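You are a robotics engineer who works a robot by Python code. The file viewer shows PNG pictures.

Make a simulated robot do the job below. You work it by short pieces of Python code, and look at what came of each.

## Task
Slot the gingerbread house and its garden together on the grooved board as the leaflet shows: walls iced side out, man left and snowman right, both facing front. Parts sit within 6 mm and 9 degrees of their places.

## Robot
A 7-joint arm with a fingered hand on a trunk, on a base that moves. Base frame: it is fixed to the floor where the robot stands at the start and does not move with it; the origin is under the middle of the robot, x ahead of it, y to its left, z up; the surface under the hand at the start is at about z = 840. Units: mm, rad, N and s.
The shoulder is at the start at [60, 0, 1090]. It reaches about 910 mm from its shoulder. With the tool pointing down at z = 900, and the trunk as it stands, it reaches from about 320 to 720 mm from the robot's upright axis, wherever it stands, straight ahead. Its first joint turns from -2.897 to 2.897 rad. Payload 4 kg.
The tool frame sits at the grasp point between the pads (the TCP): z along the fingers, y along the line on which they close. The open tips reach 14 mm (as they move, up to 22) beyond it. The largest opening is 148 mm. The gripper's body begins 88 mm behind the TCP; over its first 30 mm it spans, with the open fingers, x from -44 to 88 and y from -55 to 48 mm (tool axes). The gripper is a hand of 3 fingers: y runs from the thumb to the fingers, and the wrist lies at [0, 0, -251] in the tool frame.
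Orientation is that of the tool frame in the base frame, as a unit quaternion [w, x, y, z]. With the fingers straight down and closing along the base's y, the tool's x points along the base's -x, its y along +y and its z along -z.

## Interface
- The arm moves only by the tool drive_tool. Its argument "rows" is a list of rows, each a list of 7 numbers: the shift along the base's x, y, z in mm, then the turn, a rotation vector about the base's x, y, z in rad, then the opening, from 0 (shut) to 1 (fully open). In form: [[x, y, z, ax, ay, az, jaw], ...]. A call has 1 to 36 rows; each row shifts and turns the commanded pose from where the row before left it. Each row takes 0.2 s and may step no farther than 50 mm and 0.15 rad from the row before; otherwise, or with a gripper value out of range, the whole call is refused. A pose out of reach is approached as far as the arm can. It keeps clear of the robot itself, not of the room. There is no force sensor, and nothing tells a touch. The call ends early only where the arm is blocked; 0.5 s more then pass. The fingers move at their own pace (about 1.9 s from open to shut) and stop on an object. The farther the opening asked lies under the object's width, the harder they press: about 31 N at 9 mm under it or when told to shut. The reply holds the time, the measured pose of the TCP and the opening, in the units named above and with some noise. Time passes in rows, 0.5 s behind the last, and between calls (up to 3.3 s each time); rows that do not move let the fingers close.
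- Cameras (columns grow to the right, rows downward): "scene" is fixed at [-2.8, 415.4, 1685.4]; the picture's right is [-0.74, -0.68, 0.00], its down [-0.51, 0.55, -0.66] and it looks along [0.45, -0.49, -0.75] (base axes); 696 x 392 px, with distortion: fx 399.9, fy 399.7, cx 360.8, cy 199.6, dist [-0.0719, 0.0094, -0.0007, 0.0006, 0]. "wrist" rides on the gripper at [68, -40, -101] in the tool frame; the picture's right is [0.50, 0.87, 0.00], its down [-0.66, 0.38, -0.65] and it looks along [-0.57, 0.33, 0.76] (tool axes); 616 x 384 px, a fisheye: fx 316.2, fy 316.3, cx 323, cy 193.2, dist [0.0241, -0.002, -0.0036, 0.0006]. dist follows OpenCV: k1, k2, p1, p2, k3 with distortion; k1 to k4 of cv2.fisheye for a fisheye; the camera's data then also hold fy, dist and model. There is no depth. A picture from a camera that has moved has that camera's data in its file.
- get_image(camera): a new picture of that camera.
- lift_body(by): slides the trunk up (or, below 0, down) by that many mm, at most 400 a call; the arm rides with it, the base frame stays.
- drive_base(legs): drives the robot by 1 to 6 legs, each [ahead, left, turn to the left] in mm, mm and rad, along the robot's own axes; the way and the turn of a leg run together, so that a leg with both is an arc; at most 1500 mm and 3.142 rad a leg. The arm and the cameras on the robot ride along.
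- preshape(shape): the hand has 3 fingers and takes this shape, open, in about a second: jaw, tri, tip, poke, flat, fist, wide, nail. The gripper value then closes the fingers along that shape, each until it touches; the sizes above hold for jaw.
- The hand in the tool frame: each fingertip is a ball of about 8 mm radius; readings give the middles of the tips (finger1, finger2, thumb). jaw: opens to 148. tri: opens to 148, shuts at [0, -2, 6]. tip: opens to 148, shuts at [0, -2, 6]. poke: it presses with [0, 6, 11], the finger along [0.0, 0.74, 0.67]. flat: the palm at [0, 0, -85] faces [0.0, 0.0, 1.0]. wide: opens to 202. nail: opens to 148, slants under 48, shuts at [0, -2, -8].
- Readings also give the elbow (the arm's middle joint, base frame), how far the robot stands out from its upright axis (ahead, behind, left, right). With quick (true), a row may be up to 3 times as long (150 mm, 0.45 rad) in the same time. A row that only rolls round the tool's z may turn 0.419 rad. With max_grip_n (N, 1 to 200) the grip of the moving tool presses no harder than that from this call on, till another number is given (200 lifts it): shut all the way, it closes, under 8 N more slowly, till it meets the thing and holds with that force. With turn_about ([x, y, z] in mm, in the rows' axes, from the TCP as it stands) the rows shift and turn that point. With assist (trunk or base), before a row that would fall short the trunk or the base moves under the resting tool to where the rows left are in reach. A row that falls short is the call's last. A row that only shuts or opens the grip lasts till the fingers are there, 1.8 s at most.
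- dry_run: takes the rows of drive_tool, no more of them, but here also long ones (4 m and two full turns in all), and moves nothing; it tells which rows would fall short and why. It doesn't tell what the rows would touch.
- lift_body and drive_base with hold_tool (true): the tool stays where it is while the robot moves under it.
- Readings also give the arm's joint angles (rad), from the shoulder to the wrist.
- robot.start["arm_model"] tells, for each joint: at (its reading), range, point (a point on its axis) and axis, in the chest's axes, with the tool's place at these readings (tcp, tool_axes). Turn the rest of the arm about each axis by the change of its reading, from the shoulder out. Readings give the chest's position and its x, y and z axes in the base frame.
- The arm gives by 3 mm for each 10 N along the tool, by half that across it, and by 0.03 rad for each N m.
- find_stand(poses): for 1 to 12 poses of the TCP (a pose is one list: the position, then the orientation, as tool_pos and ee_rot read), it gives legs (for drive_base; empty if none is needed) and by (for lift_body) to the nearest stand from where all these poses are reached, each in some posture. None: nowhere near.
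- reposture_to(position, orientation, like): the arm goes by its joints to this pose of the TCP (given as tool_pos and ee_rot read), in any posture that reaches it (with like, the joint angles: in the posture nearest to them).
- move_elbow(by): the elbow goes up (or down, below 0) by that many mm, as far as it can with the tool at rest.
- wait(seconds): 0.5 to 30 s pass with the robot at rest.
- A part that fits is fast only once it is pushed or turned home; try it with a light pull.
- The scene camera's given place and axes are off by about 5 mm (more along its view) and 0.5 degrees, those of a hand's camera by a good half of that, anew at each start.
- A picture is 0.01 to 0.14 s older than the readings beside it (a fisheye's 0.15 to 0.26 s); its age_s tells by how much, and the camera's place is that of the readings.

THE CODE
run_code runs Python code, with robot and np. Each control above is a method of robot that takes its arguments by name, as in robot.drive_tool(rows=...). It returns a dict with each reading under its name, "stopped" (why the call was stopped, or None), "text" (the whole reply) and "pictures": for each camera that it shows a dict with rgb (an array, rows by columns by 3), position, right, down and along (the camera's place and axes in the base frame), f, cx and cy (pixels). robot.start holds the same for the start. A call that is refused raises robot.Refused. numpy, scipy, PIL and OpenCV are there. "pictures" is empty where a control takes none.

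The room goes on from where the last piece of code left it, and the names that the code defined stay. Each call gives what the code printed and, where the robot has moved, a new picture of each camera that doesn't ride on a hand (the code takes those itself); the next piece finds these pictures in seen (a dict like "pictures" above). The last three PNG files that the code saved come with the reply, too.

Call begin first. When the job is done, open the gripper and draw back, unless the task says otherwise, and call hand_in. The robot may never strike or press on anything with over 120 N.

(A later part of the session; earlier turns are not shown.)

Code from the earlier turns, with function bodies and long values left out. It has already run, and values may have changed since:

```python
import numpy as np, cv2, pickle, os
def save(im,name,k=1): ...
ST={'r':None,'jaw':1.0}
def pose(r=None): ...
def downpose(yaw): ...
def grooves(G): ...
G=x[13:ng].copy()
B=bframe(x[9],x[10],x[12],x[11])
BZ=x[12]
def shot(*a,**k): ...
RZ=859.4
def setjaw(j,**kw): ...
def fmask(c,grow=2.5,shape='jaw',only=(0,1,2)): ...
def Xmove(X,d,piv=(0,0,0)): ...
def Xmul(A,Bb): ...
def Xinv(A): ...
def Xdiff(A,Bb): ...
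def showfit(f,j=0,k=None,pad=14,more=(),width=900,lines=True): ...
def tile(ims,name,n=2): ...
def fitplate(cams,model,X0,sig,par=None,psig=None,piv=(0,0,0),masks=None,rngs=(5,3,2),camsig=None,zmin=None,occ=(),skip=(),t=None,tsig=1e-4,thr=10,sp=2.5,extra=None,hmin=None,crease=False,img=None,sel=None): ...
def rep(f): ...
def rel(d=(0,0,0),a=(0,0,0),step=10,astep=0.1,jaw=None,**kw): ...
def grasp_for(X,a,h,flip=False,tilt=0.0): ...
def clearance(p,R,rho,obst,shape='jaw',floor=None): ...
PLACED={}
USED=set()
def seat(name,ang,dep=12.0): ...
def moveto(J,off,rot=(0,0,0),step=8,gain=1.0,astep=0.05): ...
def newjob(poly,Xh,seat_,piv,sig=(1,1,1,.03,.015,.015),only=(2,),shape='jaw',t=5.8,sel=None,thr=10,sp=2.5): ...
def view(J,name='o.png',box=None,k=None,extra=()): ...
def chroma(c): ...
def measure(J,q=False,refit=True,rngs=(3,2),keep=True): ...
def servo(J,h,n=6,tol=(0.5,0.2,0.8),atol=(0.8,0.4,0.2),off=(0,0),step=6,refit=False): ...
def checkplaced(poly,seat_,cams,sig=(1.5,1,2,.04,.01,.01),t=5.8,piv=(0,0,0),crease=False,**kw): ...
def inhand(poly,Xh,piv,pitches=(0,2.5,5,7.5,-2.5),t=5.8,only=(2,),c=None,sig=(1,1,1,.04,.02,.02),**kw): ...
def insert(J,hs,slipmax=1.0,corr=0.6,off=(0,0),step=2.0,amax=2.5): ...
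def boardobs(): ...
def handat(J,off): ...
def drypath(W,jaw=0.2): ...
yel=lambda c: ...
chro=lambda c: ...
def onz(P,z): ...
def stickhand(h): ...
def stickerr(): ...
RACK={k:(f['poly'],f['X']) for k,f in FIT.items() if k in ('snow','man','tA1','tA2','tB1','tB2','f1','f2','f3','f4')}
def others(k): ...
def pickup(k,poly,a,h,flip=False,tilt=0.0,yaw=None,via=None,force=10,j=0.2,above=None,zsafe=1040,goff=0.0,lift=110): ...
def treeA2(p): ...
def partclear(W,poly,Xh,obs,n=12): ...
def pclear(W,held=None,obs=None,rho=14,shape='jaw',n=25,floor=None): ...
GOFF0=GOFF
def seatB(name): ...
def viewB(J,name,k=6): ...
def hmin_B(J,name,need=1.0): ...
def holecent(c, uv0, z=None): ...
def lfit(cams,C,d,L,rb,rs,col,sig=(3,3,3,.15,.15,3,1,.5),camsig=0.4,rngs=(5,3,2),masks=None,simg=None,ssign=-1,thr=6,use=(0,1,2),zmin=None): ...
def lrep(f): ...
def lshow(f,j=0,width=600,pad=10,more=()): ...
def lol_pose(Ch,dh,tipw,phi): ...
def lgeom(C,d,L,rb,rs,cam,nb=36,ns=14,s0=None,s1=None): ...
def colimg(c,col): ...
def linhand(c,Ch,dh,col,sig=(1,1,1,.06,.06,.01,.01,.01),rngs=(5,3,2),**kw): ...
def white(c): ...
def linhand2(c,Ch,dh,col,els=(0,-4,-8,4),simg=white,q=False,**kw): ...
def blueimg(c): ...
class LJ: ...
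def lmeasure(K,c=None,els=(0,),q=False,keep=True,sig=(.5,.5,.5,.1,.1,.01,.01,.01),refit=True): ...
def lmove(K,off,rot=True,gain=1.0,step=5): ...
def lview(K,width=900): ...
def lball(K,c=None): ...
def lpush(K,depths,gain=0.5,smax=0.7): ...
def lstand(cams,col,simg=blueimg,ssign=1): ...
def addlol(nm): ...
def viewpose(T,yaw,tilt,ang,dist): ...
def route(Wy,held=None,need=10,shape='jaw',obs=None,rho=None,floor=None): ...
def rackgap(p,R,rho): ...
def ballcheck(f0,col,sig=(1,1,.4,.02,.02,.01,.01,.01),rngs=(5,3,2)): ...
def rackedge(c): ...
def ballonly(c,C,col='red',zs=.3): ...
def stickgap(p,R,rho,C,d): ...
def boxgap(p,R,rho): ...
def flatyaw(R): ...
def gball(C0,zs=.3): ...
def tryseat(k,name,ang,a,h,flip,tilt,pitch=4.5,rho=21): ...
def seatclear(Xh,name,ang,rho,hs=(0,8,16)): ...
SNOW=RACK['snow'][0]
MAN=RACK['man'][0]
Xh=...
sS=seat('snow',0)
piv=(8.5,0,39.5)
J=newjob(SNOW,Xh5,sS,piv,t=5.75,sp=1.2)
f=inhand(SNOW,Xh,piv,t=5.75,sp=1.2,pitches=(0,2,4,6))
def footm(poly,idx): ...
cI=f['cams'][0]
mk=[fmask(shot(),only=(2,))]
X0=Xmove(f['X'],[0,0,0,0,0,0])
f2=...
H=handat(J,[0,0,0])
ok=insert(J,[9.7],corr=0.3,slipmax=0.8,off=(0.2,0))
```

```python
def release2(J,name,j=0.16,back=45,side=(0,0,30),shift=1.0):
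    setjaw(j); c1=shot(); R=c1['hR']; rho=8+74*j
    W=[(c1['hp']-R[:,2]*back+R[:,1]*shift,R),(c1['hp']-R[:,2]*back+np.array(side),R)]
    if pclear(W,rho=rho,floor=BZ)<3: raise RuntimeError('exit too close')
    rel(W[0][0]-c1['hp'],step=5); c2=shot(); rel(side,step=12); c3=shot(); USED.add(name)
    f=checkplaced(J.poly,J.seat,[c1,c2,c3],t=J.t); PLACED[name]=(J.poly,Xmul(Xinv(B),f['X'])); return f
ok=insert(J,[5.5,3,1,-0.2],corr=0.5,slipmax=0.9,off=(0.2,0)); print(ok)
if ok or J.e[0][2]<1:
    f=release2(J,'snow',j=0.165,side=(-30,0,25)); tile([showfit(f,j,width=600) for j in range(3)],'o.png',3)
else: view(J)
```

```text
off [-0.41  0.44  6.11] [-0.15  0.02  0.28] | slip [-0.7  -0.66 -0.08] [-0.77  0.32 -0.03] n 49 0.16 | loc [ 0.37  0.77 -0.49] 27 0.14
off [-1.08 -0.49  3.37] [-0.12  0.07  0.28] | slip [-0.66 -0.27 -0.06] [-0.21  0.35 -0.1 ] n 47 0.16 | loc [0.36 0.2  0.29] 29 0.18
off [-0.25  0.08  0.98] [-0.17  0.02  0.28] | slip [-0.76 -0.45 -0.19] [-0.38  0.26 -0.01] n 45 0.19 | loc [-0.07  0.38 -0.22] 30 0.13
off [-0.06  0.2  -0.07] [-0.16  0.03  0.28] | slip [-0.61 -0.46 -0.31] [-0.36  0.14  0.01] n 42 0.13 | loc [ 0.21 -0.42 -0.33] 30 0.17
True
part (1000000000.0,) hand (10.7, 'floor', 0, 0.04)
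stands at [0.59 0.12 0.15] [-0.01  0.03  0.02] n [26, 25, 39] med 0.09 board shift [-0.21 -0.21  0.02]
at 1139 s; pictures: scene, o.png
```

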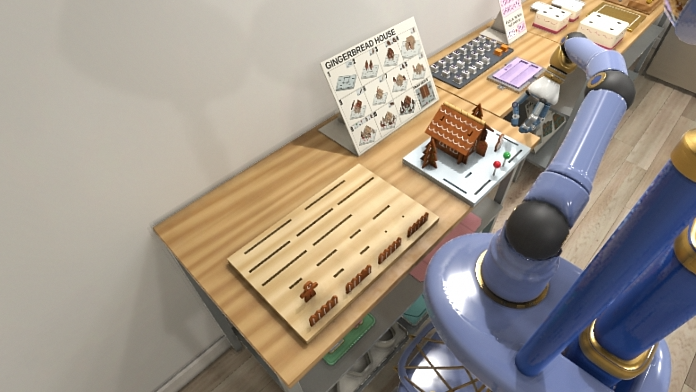

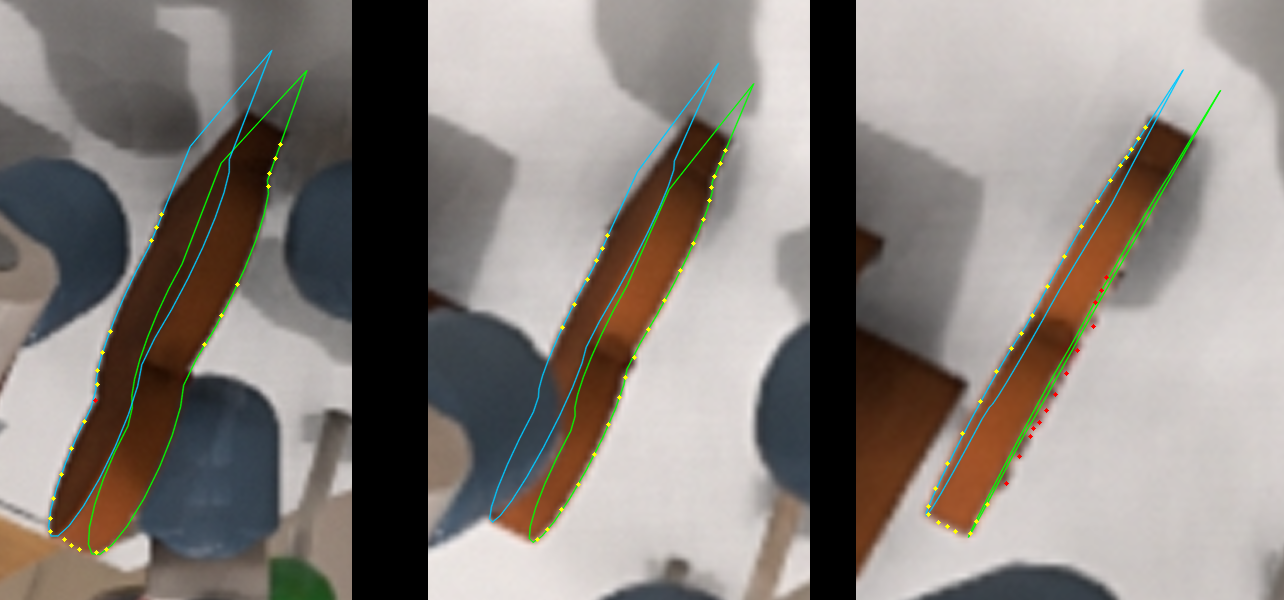

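```python
route([([255,-560,1030],-4.5),([250,-450,1040],-3.2),([290,-320,1040],-1.7),([370,-50,1040],0.0)],need=15)
GOFF=-4.8
try:
    X=RACK['man'][1]; pg,Rg=grasp_for(X,-10.5,45.5,True,np.radians(-22)); print(clearance(pg,Rg,23,others('man'),floor=RZ),[clearance(pg+[0,0,z],Rg,23,{'s':RACK['man']}) for z in (0,10,20,30)])
    Xt=Xmove(Xmul(Xinv((pg,Rg)),X),[0,0,0,np.radians(-4),0,0],piv=(-10.5,0,45.5)); print(seatclear(Xt,'man',0,20),seatclear(Xt,'man',0,14))
    if seatclear(Xt,'man',0,20)[0]>5:
        Xh,c,c2=pickup('man',MAN,-10.5,45.5,flip=True,tilt=np.radians(-22),yaw=np.pi/2,force=10,j=0.2,zsafe=1030,lift=110)
finally: GOFF=GOFF0
print(ST['r']['joint angles']); tile([c['rgb'],c2['rgb'],shot()['rgb']],'o.png',n=3)
```

```text
part (1000000000.0,) hand (40.0, 'snow', 0, 0.04)
rows [1, 4, 7, 10]
every row is in reach
{'floor': 18.0, 'f4': 20.1, 'f3': 59.6, 'f2': 162.7, 'f1': 269.6} [{'s': 5.4}, {'s': 5.3}, {'s': 5.3}, {'s': 7.6}]
(8.2, 'roofL', 16) (10.9, 'roofL', 16)
d [-0.02 -1.33 -0.06] [-0.02 -0.07  0.09] sd [0.17 0.23 0.5 ] [0.22 0.15 0.19] par [] [0.] t 5.75 n [41] med 0.15
grip point off [-0.37 -0.75  0.88] n [33] 0.22
grip point off [ 0.16 -0.59 -0.11] n [30] 0.23
grip 6.7 [[4.7, 4.8, 5.6], [-7.8, 4.8, 3.6], [-0.3, -11.4, 5.7]]
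[-0.26, 0.913, 1.216, 1.388, -0.88, 1.794, -1.646]
at 1164 s; pictures: scene, o.png
```

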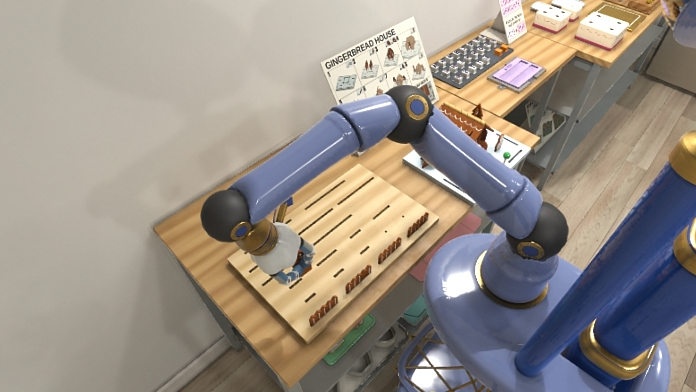

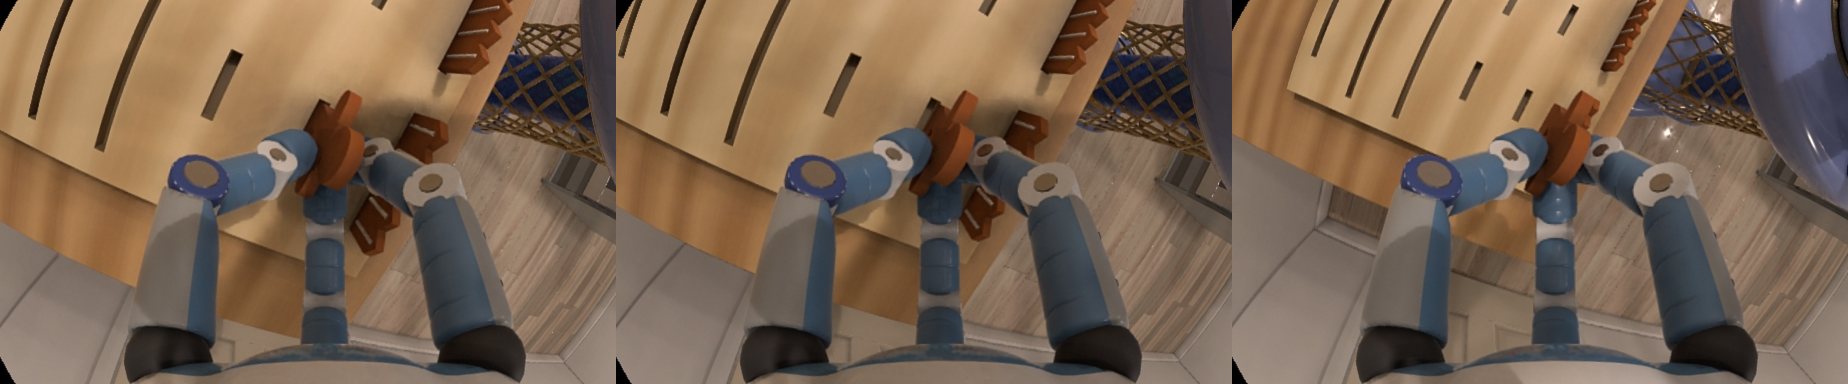

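```python
sM=seat('man',0); piv=(-10.5,0,45.5); Xh5=Xmove(Xh,[0,0,0,np.radians(3)*np.sign(Xh[1][1,1]),0,0],piv=piv)
J=newjob(MAN,Xh5,sM,piv,t=5.75,sp=1.2); H=handat(J,[-15,-22,30]); H2=handat(J,[-18,-30,100]); print(H[0],H2[0])
route([([390,60,1050],0.3),([380,-100,1050],-1.3),([340,-250,1050],-2.8),([300,-350,1030],-4.2),(H2[0],-1.5*np.pi,H2[1]),(H[0],-1.5*np.pi,H[1])],held=(MAN,Xh5),need=15)
print(ST['r']['joint angles'])
f=inhand(MAN,Xh,piv,t=5.75,sp=1.2,pitches=(0,2,4,6)); tile([showfit(f,0,width=900),showfit(f,0,width=900,lines=False)],'o.png',2); save(shot()['rgb'],'o2.png')
```

```text
[ 296.5  -376.18  928.  ] [ 288.62 -372.88  998.  ]
part (42.5, 'lol_red0', 5, 1.0) hand (38.9, 'roofL', 5, 1.0)
rows [3, 6, 9, 12, 14, 15]
every row is in reach
[2.409, -0.618, 1.655, 2.487, 0.857, 0.442, 1.794]
in hand (array([-1.82, -3.93,  0.43]), array([-2.74,  0.56, -3.09])) good 67 of [81] 0.13 sd [0.04 0.13 0.33] [0.08 0.07 0.17]
at 1178 s; pictures: scene, o.png, o2.png
```

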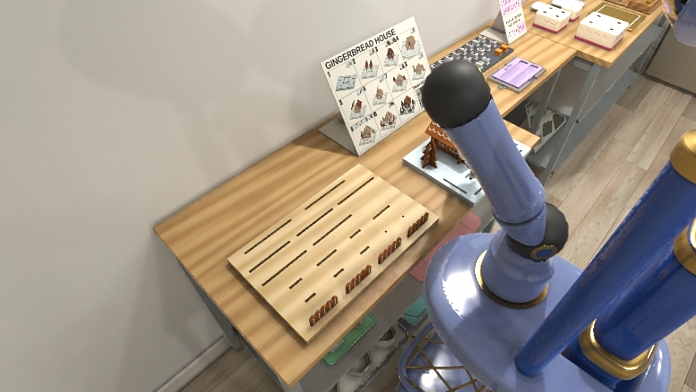

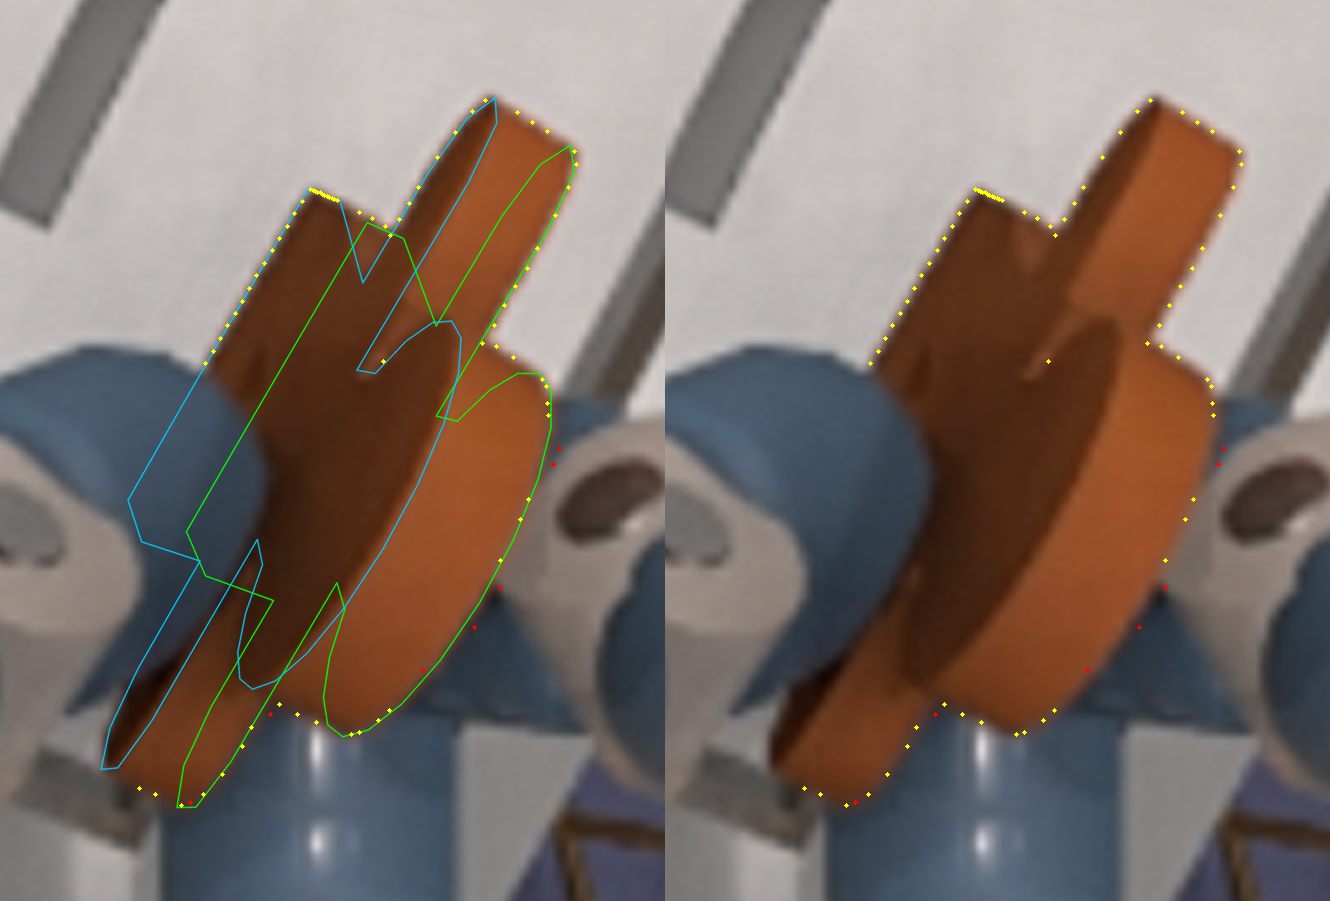

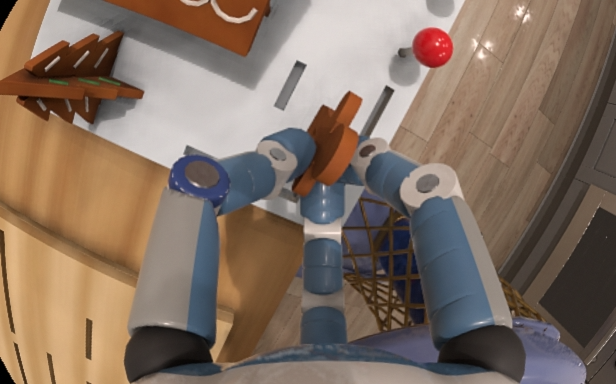

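```python
cI=f['cams'][0]; mk=[fmask(shot(),only=(2,))]
f2=fitplate([cI],footm(MAN,[0,1,-1,-2]),f['X'],(.7,1,.7,.03,.02,.02),par=[14.7],psig=[.4],piv=piv,rngs=(3,2),masks=mk,t=5.75,sp=1.2); rep(f2)
J.poly=f2['poly']; J.Xh=f2['X']
print(seatclear(J.Xh,'man',0,14),seatclear(J.Xh,'man',0,20))
if seatclear(J.Xh,'man',0,14)[0]>5 and drypath([handat(J,[-3,-8,17]),handat(J,[0,0,15]),handat(J,[0,0,-1])],0):
    measure(J,refit=False); moveto(J,[-3,-8,17],step=5); measure(J); J.img=chroma
    moveto(J,[0,0,15],step=3); measure(J)
    print(servo(J,14.2,tol=(0.4,0.2,1.0),atol=(0.8,0.6,0.5))); measure(J,keep=False); view(J)
```

```text
d [0.1  0.04 0.06] [-0.02 -0.28  0.01] sd [0.07 0.12 0.33] [0.08 0.2  0.17] par [14.93] [0.19 0.  ] t 5.75 n [80] med 0.13
(10.3, 'roofL', 16) (8.1, 'roofL', 16)
rows [1, 2, 3]
every row is in reach
off [-16.66 -22.14  30.97] [ 0.14  0.55 -3.26] | slip [0. 0. 0.] [0. 0. 0.] n 0 0.00 | loc [ 0.95 -0.23  0.93] 37 0.14
off [-4.4  -8.55 16.45] [-0.02  0.11 -0.27] | slip [-0.   -0.   -0.04] [0.03 0.01 0.01] n 81 0.14 | loc [1.02 0.05 0.85] 35 0.19
off [ 0.1  -0.3  14.26] [0.03 0.14 0.31] | slip [-0.11 -0.3  -0.96] [ 0.01 -0.01  0.09] n 79 0.09 | loc [ 1.2 -0.2  0.8] 30 0.09
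off [ 0.11 -0.31 14.25] [0.03 0.14 0.31] | slip [0. 0. 0.] [0. 0. 0.] n 79 0.09 | loc [ 1.19 -0.22  0.79] 31 0.10
off [ 0.12  0.61 14.55] [0.02 0.13 0.31] | slip [0. 0. 0.] [0. 0. 0.] n 79 0.09 | loc [0.92 0.41 1.14] 30 0.13
off [ 0.12  0.6  14.55] [0.02 0.13 0.31] | slip [0. 0. 0.] [0. 0. 0.] n 79 0.09 | loc [0.91 0.4  1.14] 30 0.11
off [-0.59 -0.04 14.4 ] [-0.01  0.16  0.32] | slip [0. 0. 0.] [0. 0. 0.] n 79 0.09 | loc [0.74 0.11 0.97] 32 0.13
off [-0.57 -0.02 14.38] [-0.01  0.15  0.33] | slip [0. 0. 0.] [0. 0. 0.] n 79 0.09 | loc [0.76 0.06 0.95] 32 0.13
off [ 0.07 -0.59 14.2 ] [-0.04  0.12  0.33] | slip [0. 0. 0.] [0. 0. 0.] n 79 0.09 | loc [0.48 0.24 1.01] 30 0.15
False
off [ 0.08 -0.59 14.19] [-0.04  0.12  0.33] | slip [-0.01 -0.01 -0.08] [ 0.01  0.   -0.04] n 79 0.10 | loc [0.53 0.23 1.05] 31 0.16
at 1190 s; pictures: scene, o.png
```

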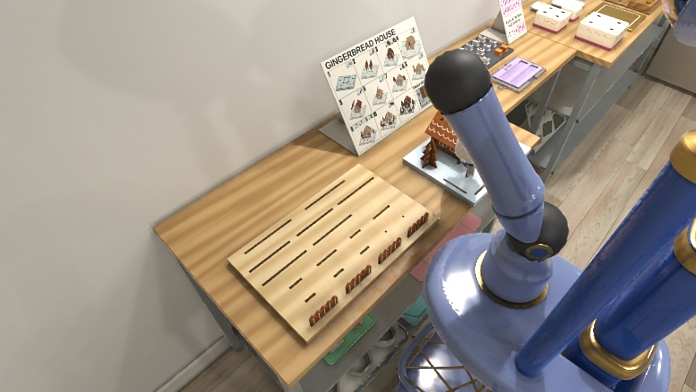

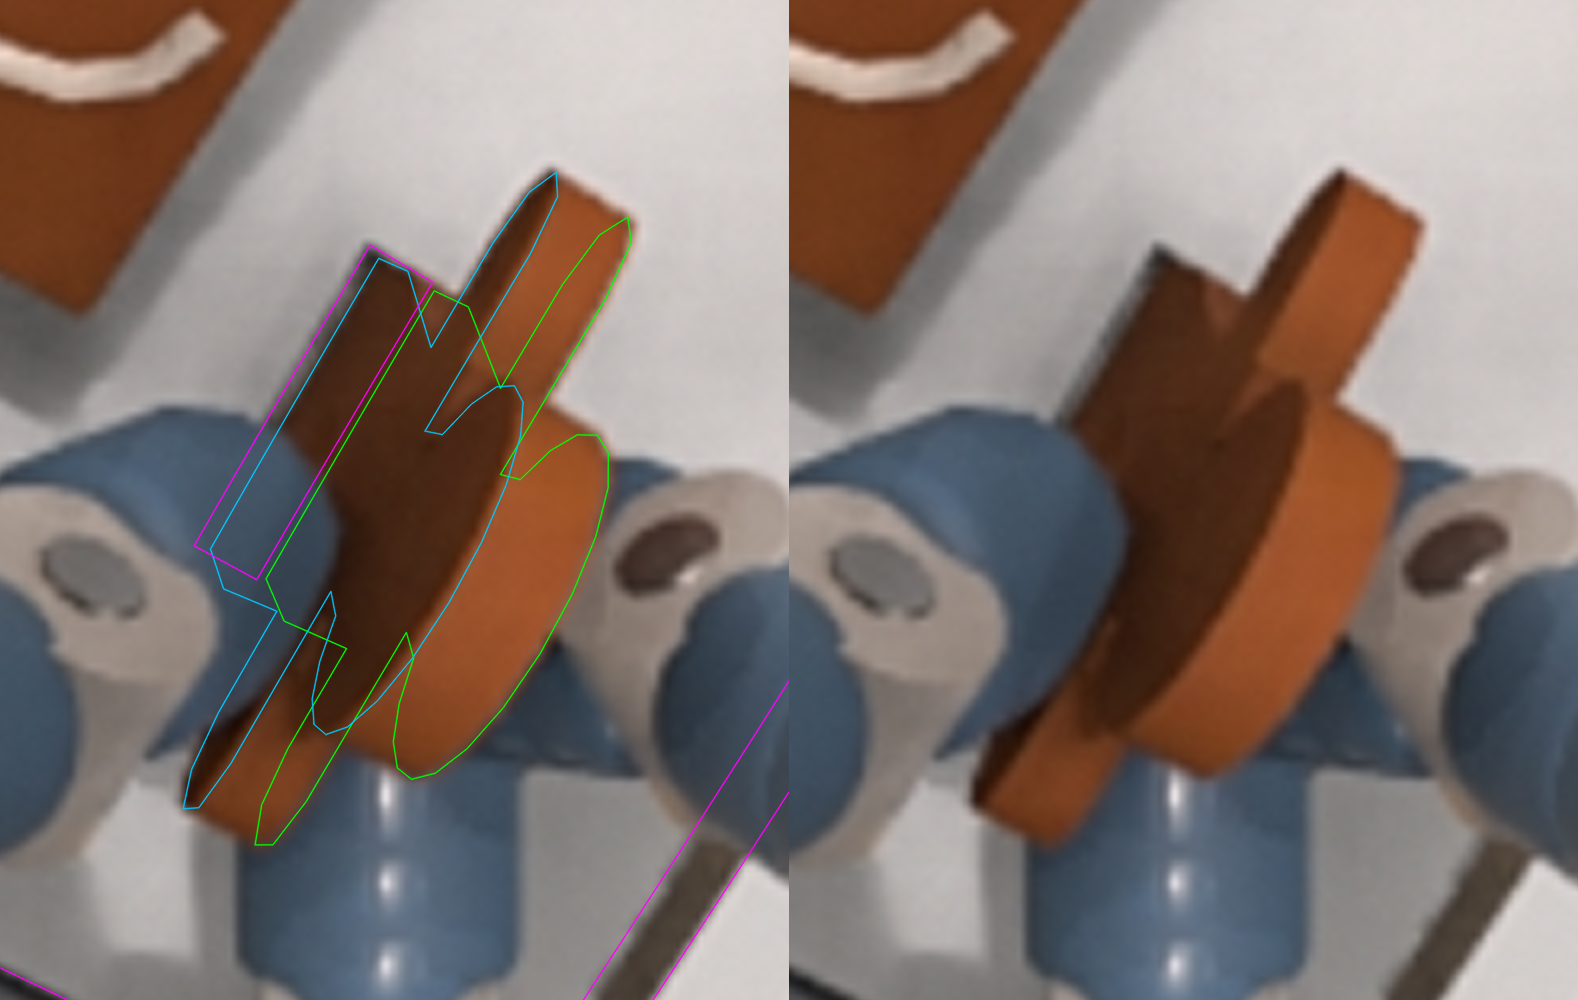

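```python
def servo2(J,tol=(0.45,0.2),n=10,off=(0,0),hs=(13.4,14.4),gain=0.85):
    for i in range(n):
        e=J.e[0]; d=np.array(off)-e[:2]
        if (np.abs(d)<tol).all() and e[2]<15.2: return True
        h=hs[0] if e[2]>np.mean(hs) else hs[1]
        rel(J.goal[1]@np.r_[d*gain,h-e[2]],step=3); measure(J,refit=False,q=True); print(J.e[0],end=' ')
    return False
if servo2(J):
    measure(J,keep=False); ok=insert(J,[9.9],corr=0.3,slipmax=0.8); print(ok)
view(J)
```

```text
[ 0.57  0.26 13.18] [-0.18 -0.39 14.04] [-0.17 -0.36 14.05] [-0.28  0.67 12.51] [ 0.38 -0.02 14.26] off [ 0.39 -0.03 14.26] [-0.03  0.12  0.32] | slip [-0.01  0.   -0.05] [ 0.02  0.01 -0.04] n 79 0.10 | loc [0.88 0.96 0.23] 30 0.11
off [ 0.85 -0.59 10.08] [-0.01  0.15  0.31] | slip [-0.06 -0.12 -0.13] [-0.07  0.05 -0.05] n 65 0.12 | loc [ 0.58 -0.29  0.45] 32 0.10
True
at 1197 s; pictures: scene, o.png
```

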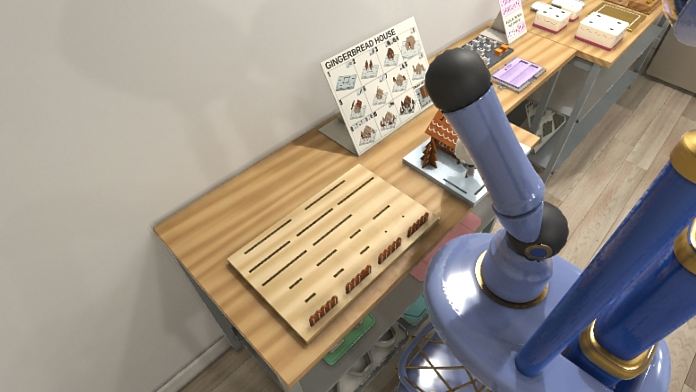

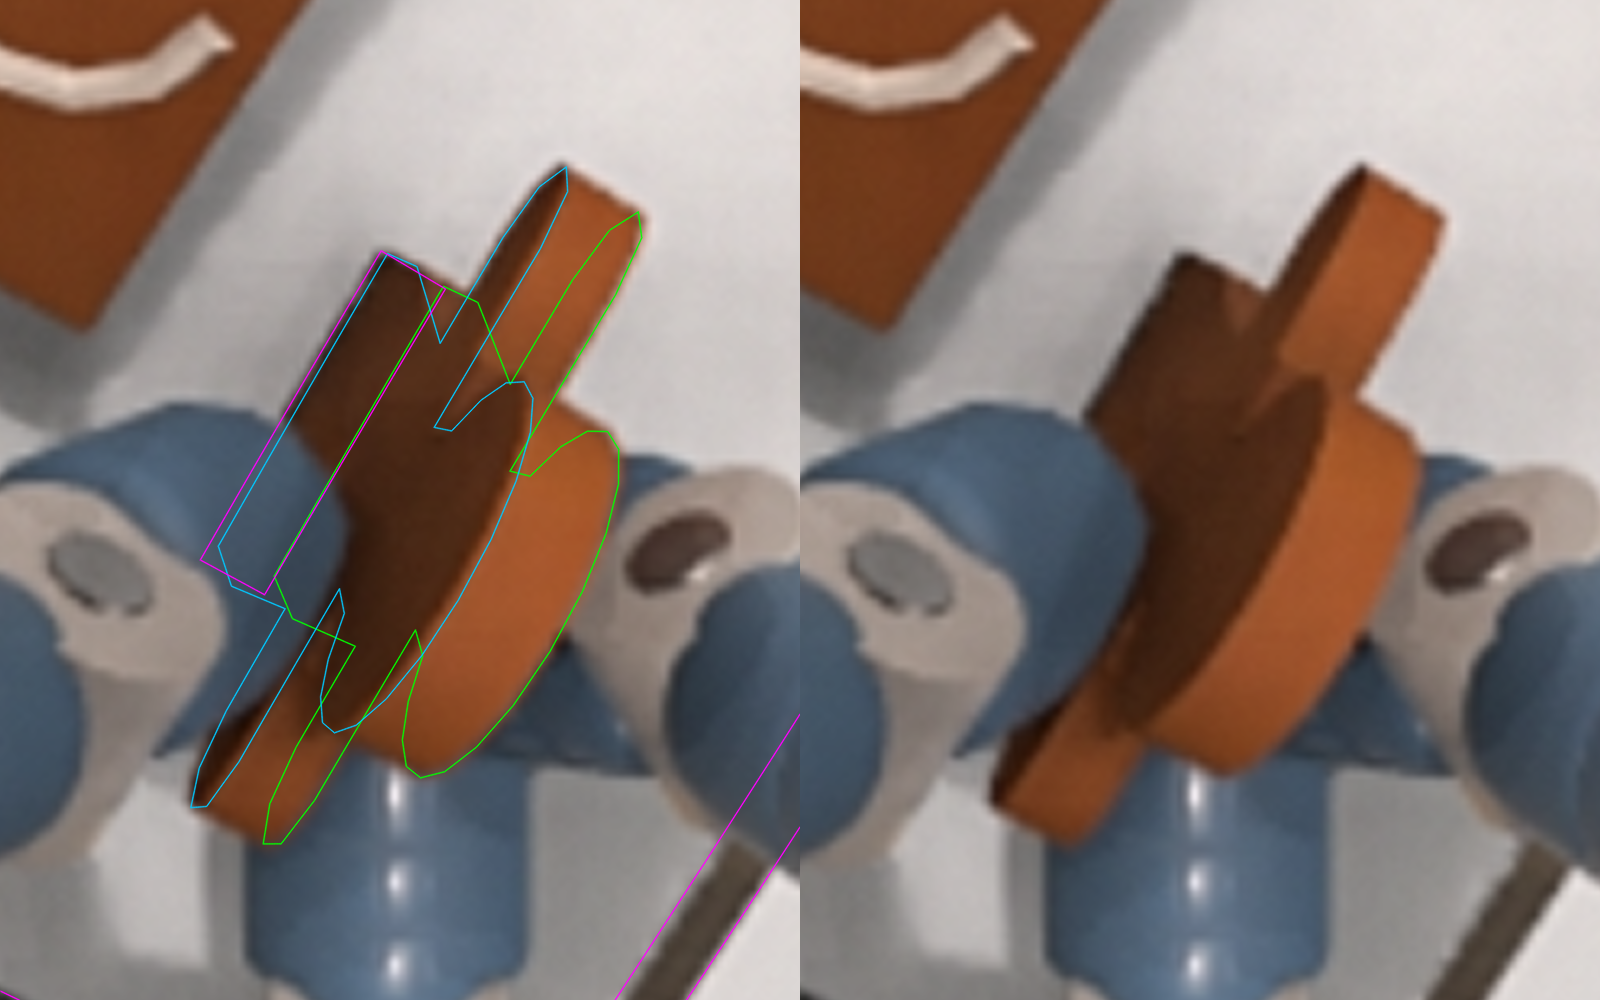

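```python
ok=insert(J,[7.5],corr=0.8,slipmax=0.8); print(ok)
if ok: ok=insert(J,[4.5,2,0.7,-0.2],corr=0.5,slipmax=0.9); print(ok)
if ok or J.e[0][2]<1:
    f=release2(J,'man',j=0.17,back=48,side=(-20,0,35)); tile([showfit(f,j,width=600) for j in range(3)],'o.png',3)
else: view(J)
```

```text
off [0.14 0.31 7.56] [-0.01  0.15  0.33] | slip [ 0.02 -0.13 -0.18] [-0.1  -0.05 -0.03] n 62 0.09 | loc [ 1.02  0.76 -0.32] 30 0.08
True
off [0.07 0.31 4.65] [0.02 0.12 0.3 ] | slip [ 0.25 -0.22  0.1 ] [-0.33 -0.33  0.02] n 60 0.11 | loc [ 0.48 -0.19  0.09] 32 0.12
off [0.09 0.31 2.1 ] [-0.01  0.15  0.27] | slip [ 0.38 -0.17 -0.03] [-0.24 -0.52  0.  ] n 57 0.10 | loc [ 0.78 -0.42  0.86] 31 0.15
off [0.03 0.31 0.84] [0.01 0.13 0.29] | slip [ 0.36 -0.25  0.09] [-0.33 -0.51  0.03] n 57 0.10 | loc [0.3  0.71 0.71] 34 0.11
off [-0.76 -0.33 -0.37] [0.03 0.13 0.3 ] | slip [ 0.41  0.15 -0.03] [ 0.17 -0.56  0.3 ] n 57 0.12 | loc [1.29 0.3  0.56] 31 0.15
True
part (1000000000.0,) hand (13.0, 'roofL', 0, 0.04)
stands at [-0.81  0.03  0.08] [0.29 0.08 0.69] n [23, 39, 45] med 0.11 board shift [-0.81  0.01 -0.48]
at 1210 s; pictures: scene, o.png
```

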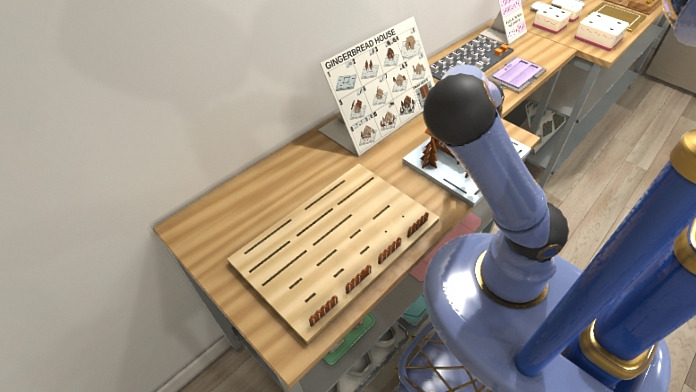

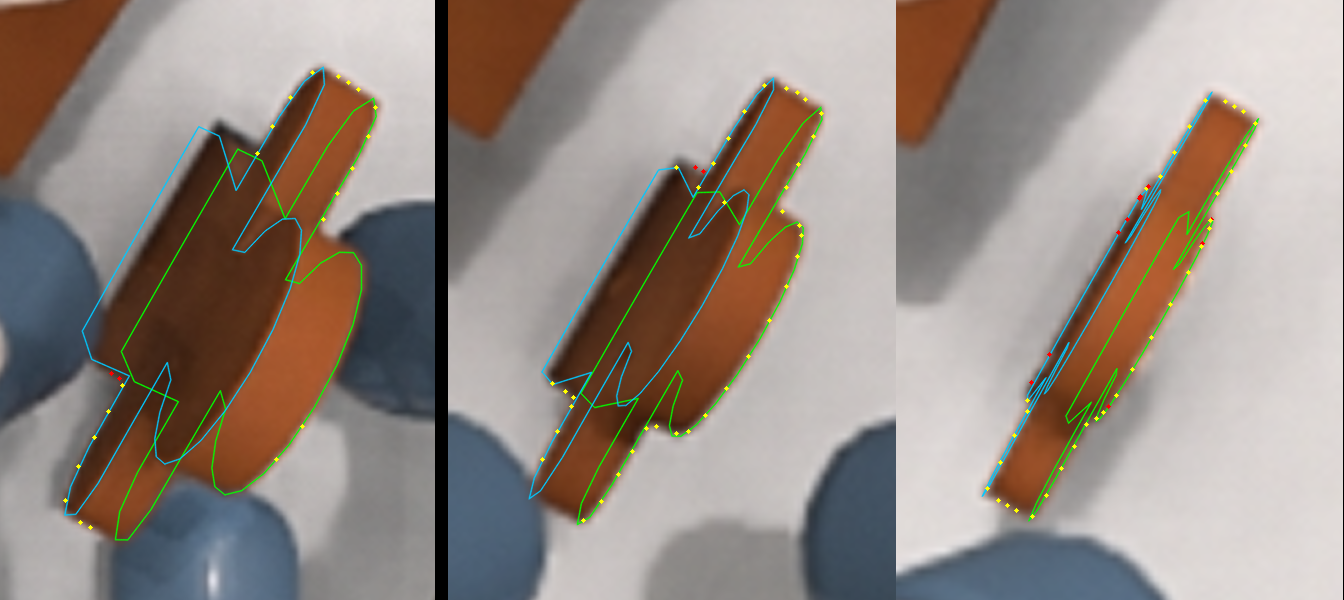

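```python
FEN=RACK['f1'][0]; print(FEN.round(1).tolist())
for name,ang in (('fenL',-np.pi/2),('fenR',np.pi/2),('fenFL',0),('fenFR',0)):
    print(name,[(h,tryseat('f2',name,ang,0,h,False,0,rho=21)) for h in (30,34)])
p0,R0=pose(); print(p0,ST['r']['joint angles'])
base=[(np.array([300,-340,1030.]),downpose(-4.2)),(np.array([350,-260,1040.]),downpose(-3.0)),(np.array([380,-150,1030.]),downpose(-1.6))]
for k in ('f1','f2','f3','f4'):
    pg,Rg=grasp_for(RACK[k][1],0,32); print(k,pg); drypath(base+[(pg+[0,0,110],Rg),(pg,Rg)],0.2)
```

```text
[[39.7, 0.0], [39.7, 39.3], [31.8, 46.5], [23.8, 39.3], [15.9, 46.5], [7.9, 39.3], [0.0, 46.5], [-7.9, 39.3], [-15.9, 46.5], [-23.8, 39.3], [-31.8, 46.5], [-39.7, 39.3], [-39.7, 0.0]]
fenL [(30, ((8.9, 'floor', 0), ('floor', 10.0))), (34, ((12.9, 'floor', 0), ('floor', 14.0)))]
fenR [(30, ((8.9, 'floor', 0), ('floor', 10.0))), (34, ((12.9, 'floor', 0), ('floor', 14.0)))]
fenFL [(30, ((8.9, 'floor', 0), ('floor', 10.0))), (34, ((12.9, 'floor', 0), ('floor', 14.0)))]
fenFR [(30, ((8.9, 'floor', 0), ('floor', 10.0))), (34, ((12.9, 'floor', 0), ('floor', 14.0)))]
[ 294.8 -375.6  977.7] [2.217, -0.639, 1.375, 2.457, 0.738, 0.597, 1.782]
f1 [ 320.   -148.17  885.38]
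rows [2, 5, 8, 9, 10]
every row is in reach
f2 [323.04 -38.07 885.4 ]
rows [2, 5, 8, 9, 10]
every row is in reach
f3 [325.9   71.72 885.42]
rows [2, 5, 8, 10, 11]
every row is in reach
f4 [328.74 181.72 885.39]
rows [2, 5, 8, 10, 11]
every row is in reach
at 1210 s; pictures: scene
```

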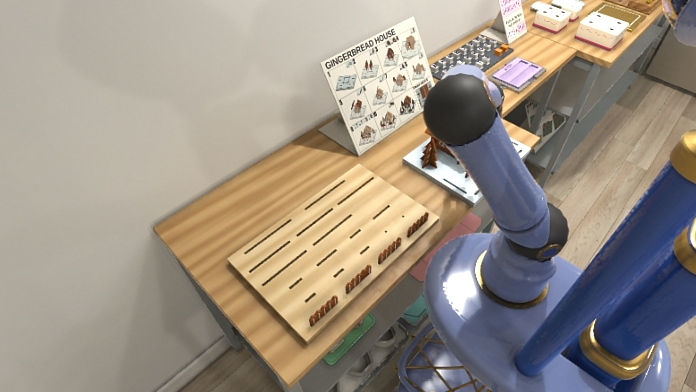

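```python
route([([300,-340,1030],-4.2),([350,-260,1040],-3.0),([380,-100,1030],-1.6)],need=15)
def fence_fetch(k,name,ang,yaw,via,off):
    global J,Xh
    poly=RACK[k][0]; Xh,c,c2=pickup(k,poly,0,32,force=10,j=0.2,zsafe=1000,lift=90)
    piv=(0,0,32); Xh5=Xmove(Xh,[0,0,0,np.radians(4),0,0],piv=piv); J=newjob(poly,Xh5,seat(name,ang),piv,t=5.75,sp=2)
    H=handat(J,[off[0],off[1],28]); H2=handat(J,[off[0],off[1],110])
    route(via+[(H2[0],yaw,H2[1]),(H[0],yaw,H[1])],held=(poly,Xh5),need=8)
    f=inhand(poly,Xh,piv,t=5.75,sp=2,pitches=(0,2,4,6)); J.Xh=f['X']; print(ST['r']['joint angles'])
    tile([showfit(f,0,width=800),shot()['rgb']],'o.png',2); return f
f=fence_fetch('f4','fenR',np.pi/2,0,[([350,-100,1030],-1.0),([270,-360,1040],-0.3),([250,-560,1030],0)],(0,0))
```

```text
part (1000000000.0,) hand (49.8, 'man', 0, 0.04)
rows [2, 5, 8]
every row is in reach
d [ 0.28 -0.35  0.46] [-0.08 -0.13 -0.  ] sd [0.21 0.29 0.31] [0.34 0.15 0.12] par [] [0.] t 5.75 n [58] med 0.15
grip point off [0.28 0.9  0.38] n [36] 0.18
grip point off [0.34 0.95 0.34] n [40] 0.20
grip point off [ 0.55 -0.71 -1.24] n [40] 0.20
grip 8.8 [[7.0, 5.1, 4.1], [-6.5, 5.1, 4.1], [0.7, -11.8, 5.9]]
part (41.4, 'snow', 4, 0.96) hand (29.1, 'snow', 4, 1.0)
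rows [2, 4, 6, 7, 8]
every row is in reach
in hand (array([ 1.43,  4.43, -0.95]), array([ 5.49,  0.19, -0.02])) good 70 of [86] 0.15 sd [0.09 0.06 0.14] [0.1  0.18 0.07]
[1.784, 1.344, 1.518, 1.473, -1.414, 1.518, -1.847]
at 1241 s; pictures: scene, o.png
```

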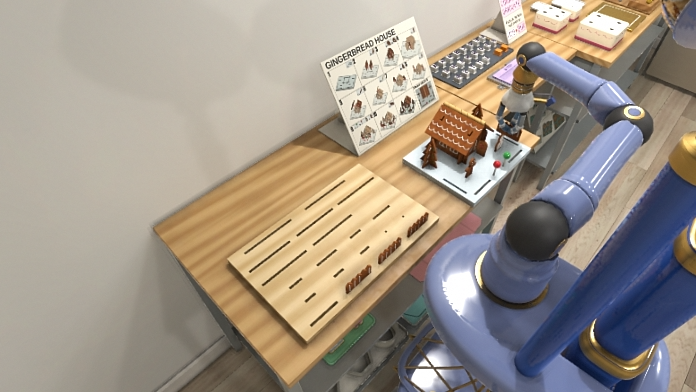

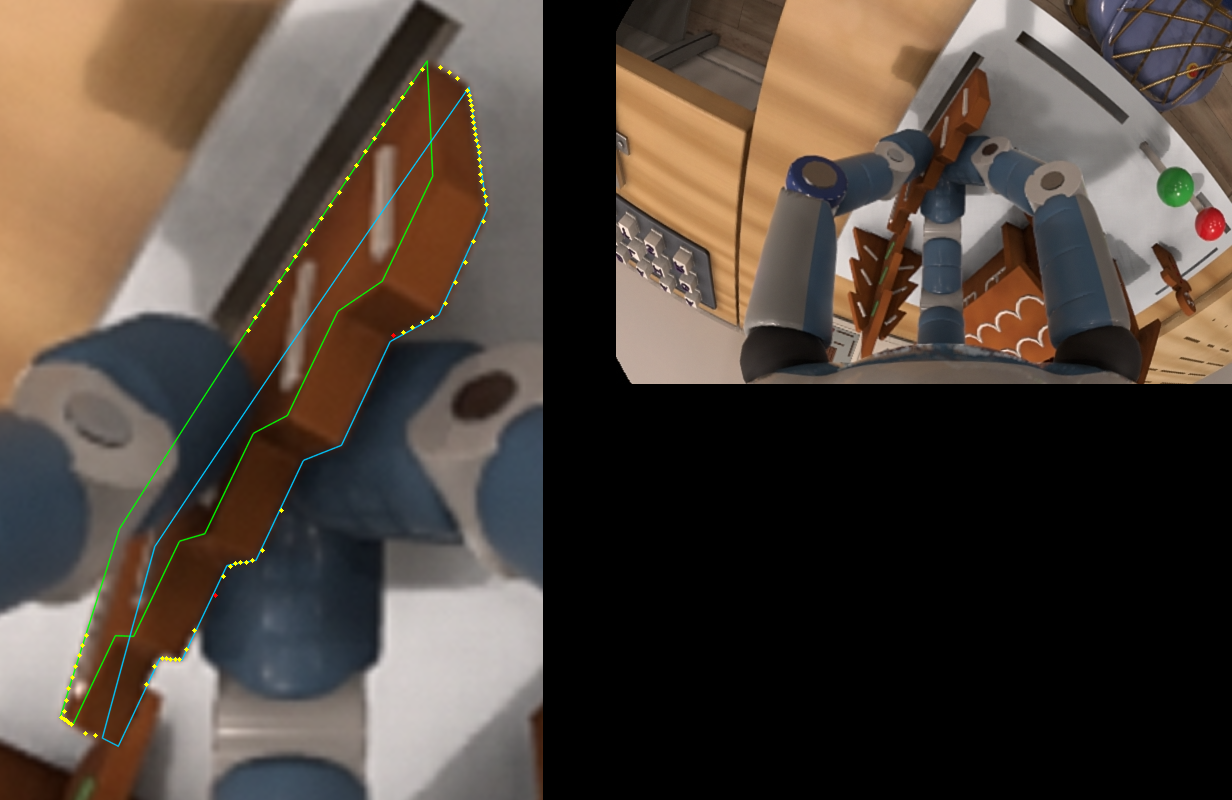

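```python
def fence_enter():
    measure(J,refit=False); J.img=chroma; moveto(J,[0,0,18],step=4); measure(J)
    servo(J,14.6,n=2,tol=(0.6,0.4,1.0),atol=(0.8,0.4,0.2)); measure(J)
    if np.abs(J.e[1][2])>0.2: moveto(J,[0,0,14.5]); measure(J,refit=False)
    ok=servo2(J,tol=(0.55,0.2),hs=(13.7,14.7))
    if ok:
        measure(J,keep=False); ok=insert(J,[9.9],corr=0.3,slipmax=0.8)
    print(ok); view(J); return ok
ok=fence_enter()
```

```text
off [ 2.61  2.69 26.1 ] [ 1.57 -0.04 -0.09] | slip [0. 0. 0.] [0. 0. 0.] n 0 0.00 | loc [-0.13  1.07 -0.6 ] 60 0.11
off [-0.66  0.66 17.25] [-0.28 -0.02  0.32] | slip [-0.11 -0.36  0.08] [-0.43 -0.05  0.06] n 103 0.11 | loc [0.18 0.94 0.19] 56 0.11
off [-0.68  0.44 15.11] [-0.3   0.02  0.32] | slip [0. 0. 0.] [0. 0. 0.] n 103 0.11 | loc [0.09 1.16 0.24] 53 0.14
off [-0.05 -0.46 15.16] [-0.36  0.03 -0.18] | slip [0. 0. 0.] [0. 0. 0.] n 103 0.11 | loc [ 0.14  0.47 -0.08] 50 0.13
off [-0.07 -0.51 15.05] [-0.43  0.17 -0.21] | slip [-0.03 -0.03 -0.14] [-0.07  0.14 -0.03] n 104 0.11 | loc [ 0.1   0.5  -0.06] 49 0.14
off [-0.13 -0.6  13.8 ] [-0.45  0.13 -0.22] | slip [0. 0. 0.] [0. 0. 0.] n 104 0.11 | loc [-0.17  0.42  0.  ] 52 0.12
[ 0.62  0.05 14.08] [-0.1   0.66 14.96] [-0.16  0.35 14.24] [ 0.14 -0.49 13.64] [-0.22 -0.21 14.55] [-0.23 -0.38 14.26] [ 0.48  0.2  14.09] off [ 0.45  0.16 14.09] [-0.43  0.11 -0.23] | slip [-0.05 -0.13  0.14] [-0.13 -0.04 -0.03] n 104 0.12 | loc [-0.11  1.51  0.35] 51 0.11
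off [-0.35  0.5   9.61] [-0.42  0.11 -0.23] | slip [ 0.43  0.09 -0.31] [-0.07 -0.34 -0.07] n 78 0.11 | loc [ 0.34  0.63 -0.17] 51 0.11
True
at 1256 s; pictures: scene, o.png
```

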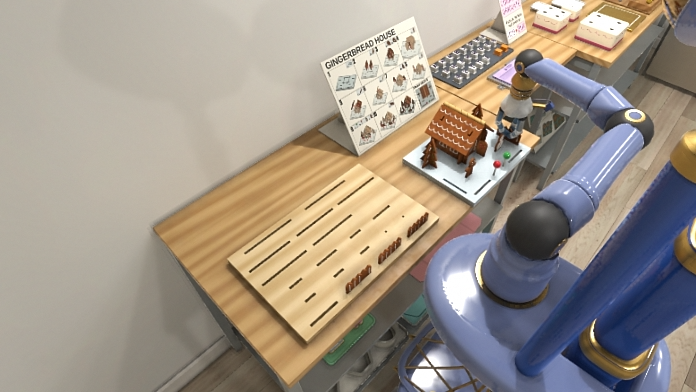

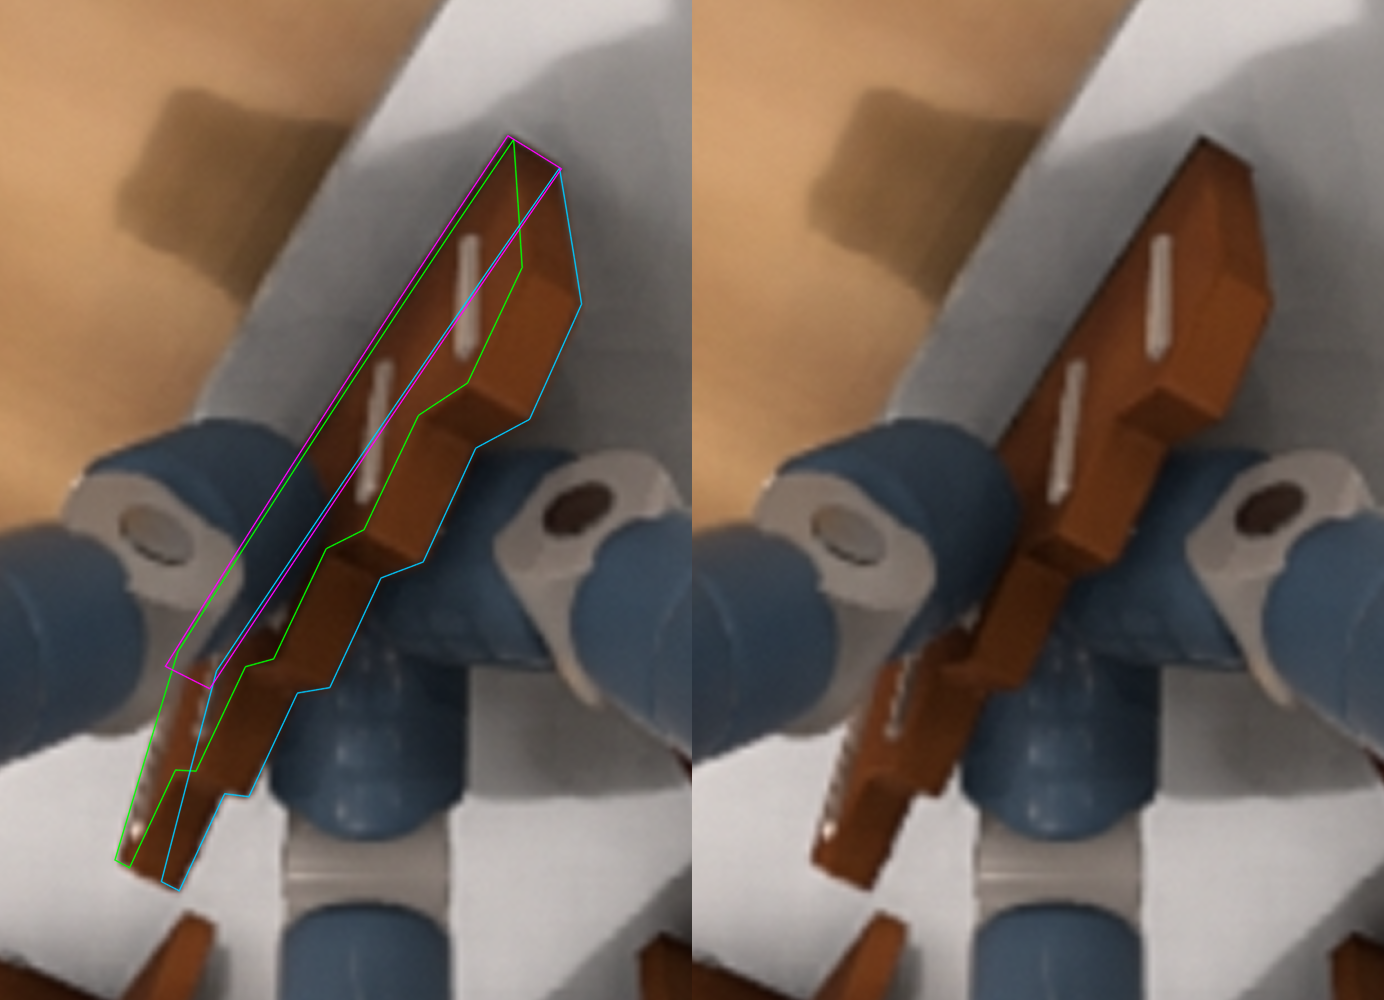

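```python
def fence_home(name,side):
    ok=insert(J,[6.5,3.5,1.2,-0.2],corr=0.5,slipmax=0.9); print(ok)
    if ok or J.e[0][2]<1:
        f=release2(J,name,j=0.18,back=32,side=side); tile([showfit(f,j,width=600) for j in range(3)],'o.png',3); return True
    view(J); return False
fence_home('fenR',(-15,-15,45))
```

```text
off [-0.33  0.34  6.01] [-0.45  0.13 -0.18] | slip [ 0.43  0.13 -0.24] [ 0.06 -0.35 -0.15] n 76 0.16 | loc [0.18 1.33 0.11] 48 0.12
off [-0.03 -0.39  3.78] [-0.43  0.13 -0.17] | slip [ 0.47  0.22 -0.22] [ 0.02 -0.35 -0.08] n 75 0.13 | loc [-0.49 -0.13 -0.52] 47 0.11
off [ 0.24 -0.19  1.24] [-0.42  0.09 -0.19] | slip [ 0.48  0.14 -0.25] [-0.21 -0.35 -0.08] n 74 0.10 | loc [ 0.54  0.65 -0.16] 47 0.13
off [ 0.62 -0.02 -0.12] [-0.43  0.1  -0.17] | slip [ 1.18  0.36 -0.4 ] [ 0.02 -1.18 -0.27] n 72 0.13 | loc [0.09 0.67 0.13] 45 0.10
True
part (1000000000.0,) hand (11.1, 'floor', 0, 0.04)
stands at [ 1.11  0.1  -0.27] [ 0.13 -0.46 -0.24] n [35, 51, 59] med 0.13 board shift [-0.15 -0.95 -0.21]
at 1268 s; pictures: scene, o.png
```

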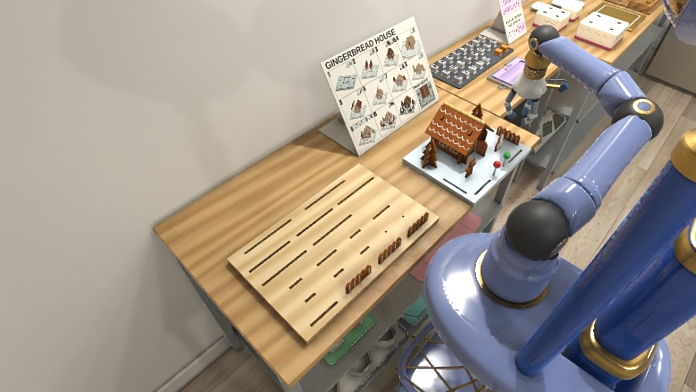

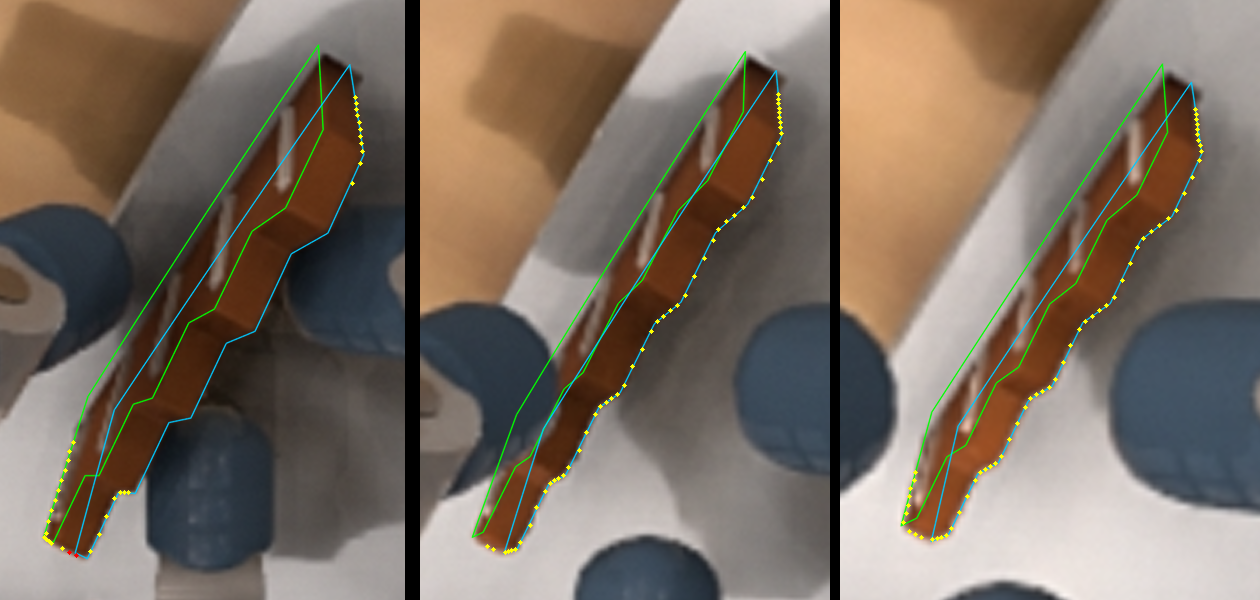

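```python
route([([260,-590,1030],-0.2),([265,-370,1040],-0.8),([350,-100,1030],-1.5)],need=15)
f=fence_fetch('f3','fenFR',0,-np.pi/2,[([350,-120,1030],-1.57),([260,-370,1040],-1.57),([245,-540,1020],-1.57)],(0,0))
```

```text
part (1000000000.0,) hand (54.5, 'fenR', 0, 0.04)
rows [1, 3, 5]
every row is in reach
d [1.4  0.05 0.68] [-0.25 -0.06 -0.1 ] sd [0.22 0.3  0.32] [0.36 0.16 0.12] par [] [0.] t 5.75 n [59] med 0.16
grip point off [-0.96  0.9   0.27] n [34] 0.17
grip point off [-0.36  0.18  0.02] n [37] 0.17
grip 8.2 [[5.3, 3.9, 5.0], [-7.6, 4.9, 3.2], [0.1, -12.4, 4.7]]
part (12.5, 'lol_green0', 4, 0.58) hand (28.2, 'snow', 4, 1.0)
rows [1, 3, 4, 5, 6]
every row is in reach
in hand (array([0.44, 0.68, 1.48]), array([ 2.16, -0.55,  0.66])) good 57 of [69] 0.13 sd [0.13 0.09 0.2 ] [0.23 0.19 0.09]
[1.899, 1.152, 1.374, 1.665, -1.173, 1.428, -0.281]
at 1294 s; pictures: scene, o.png
```

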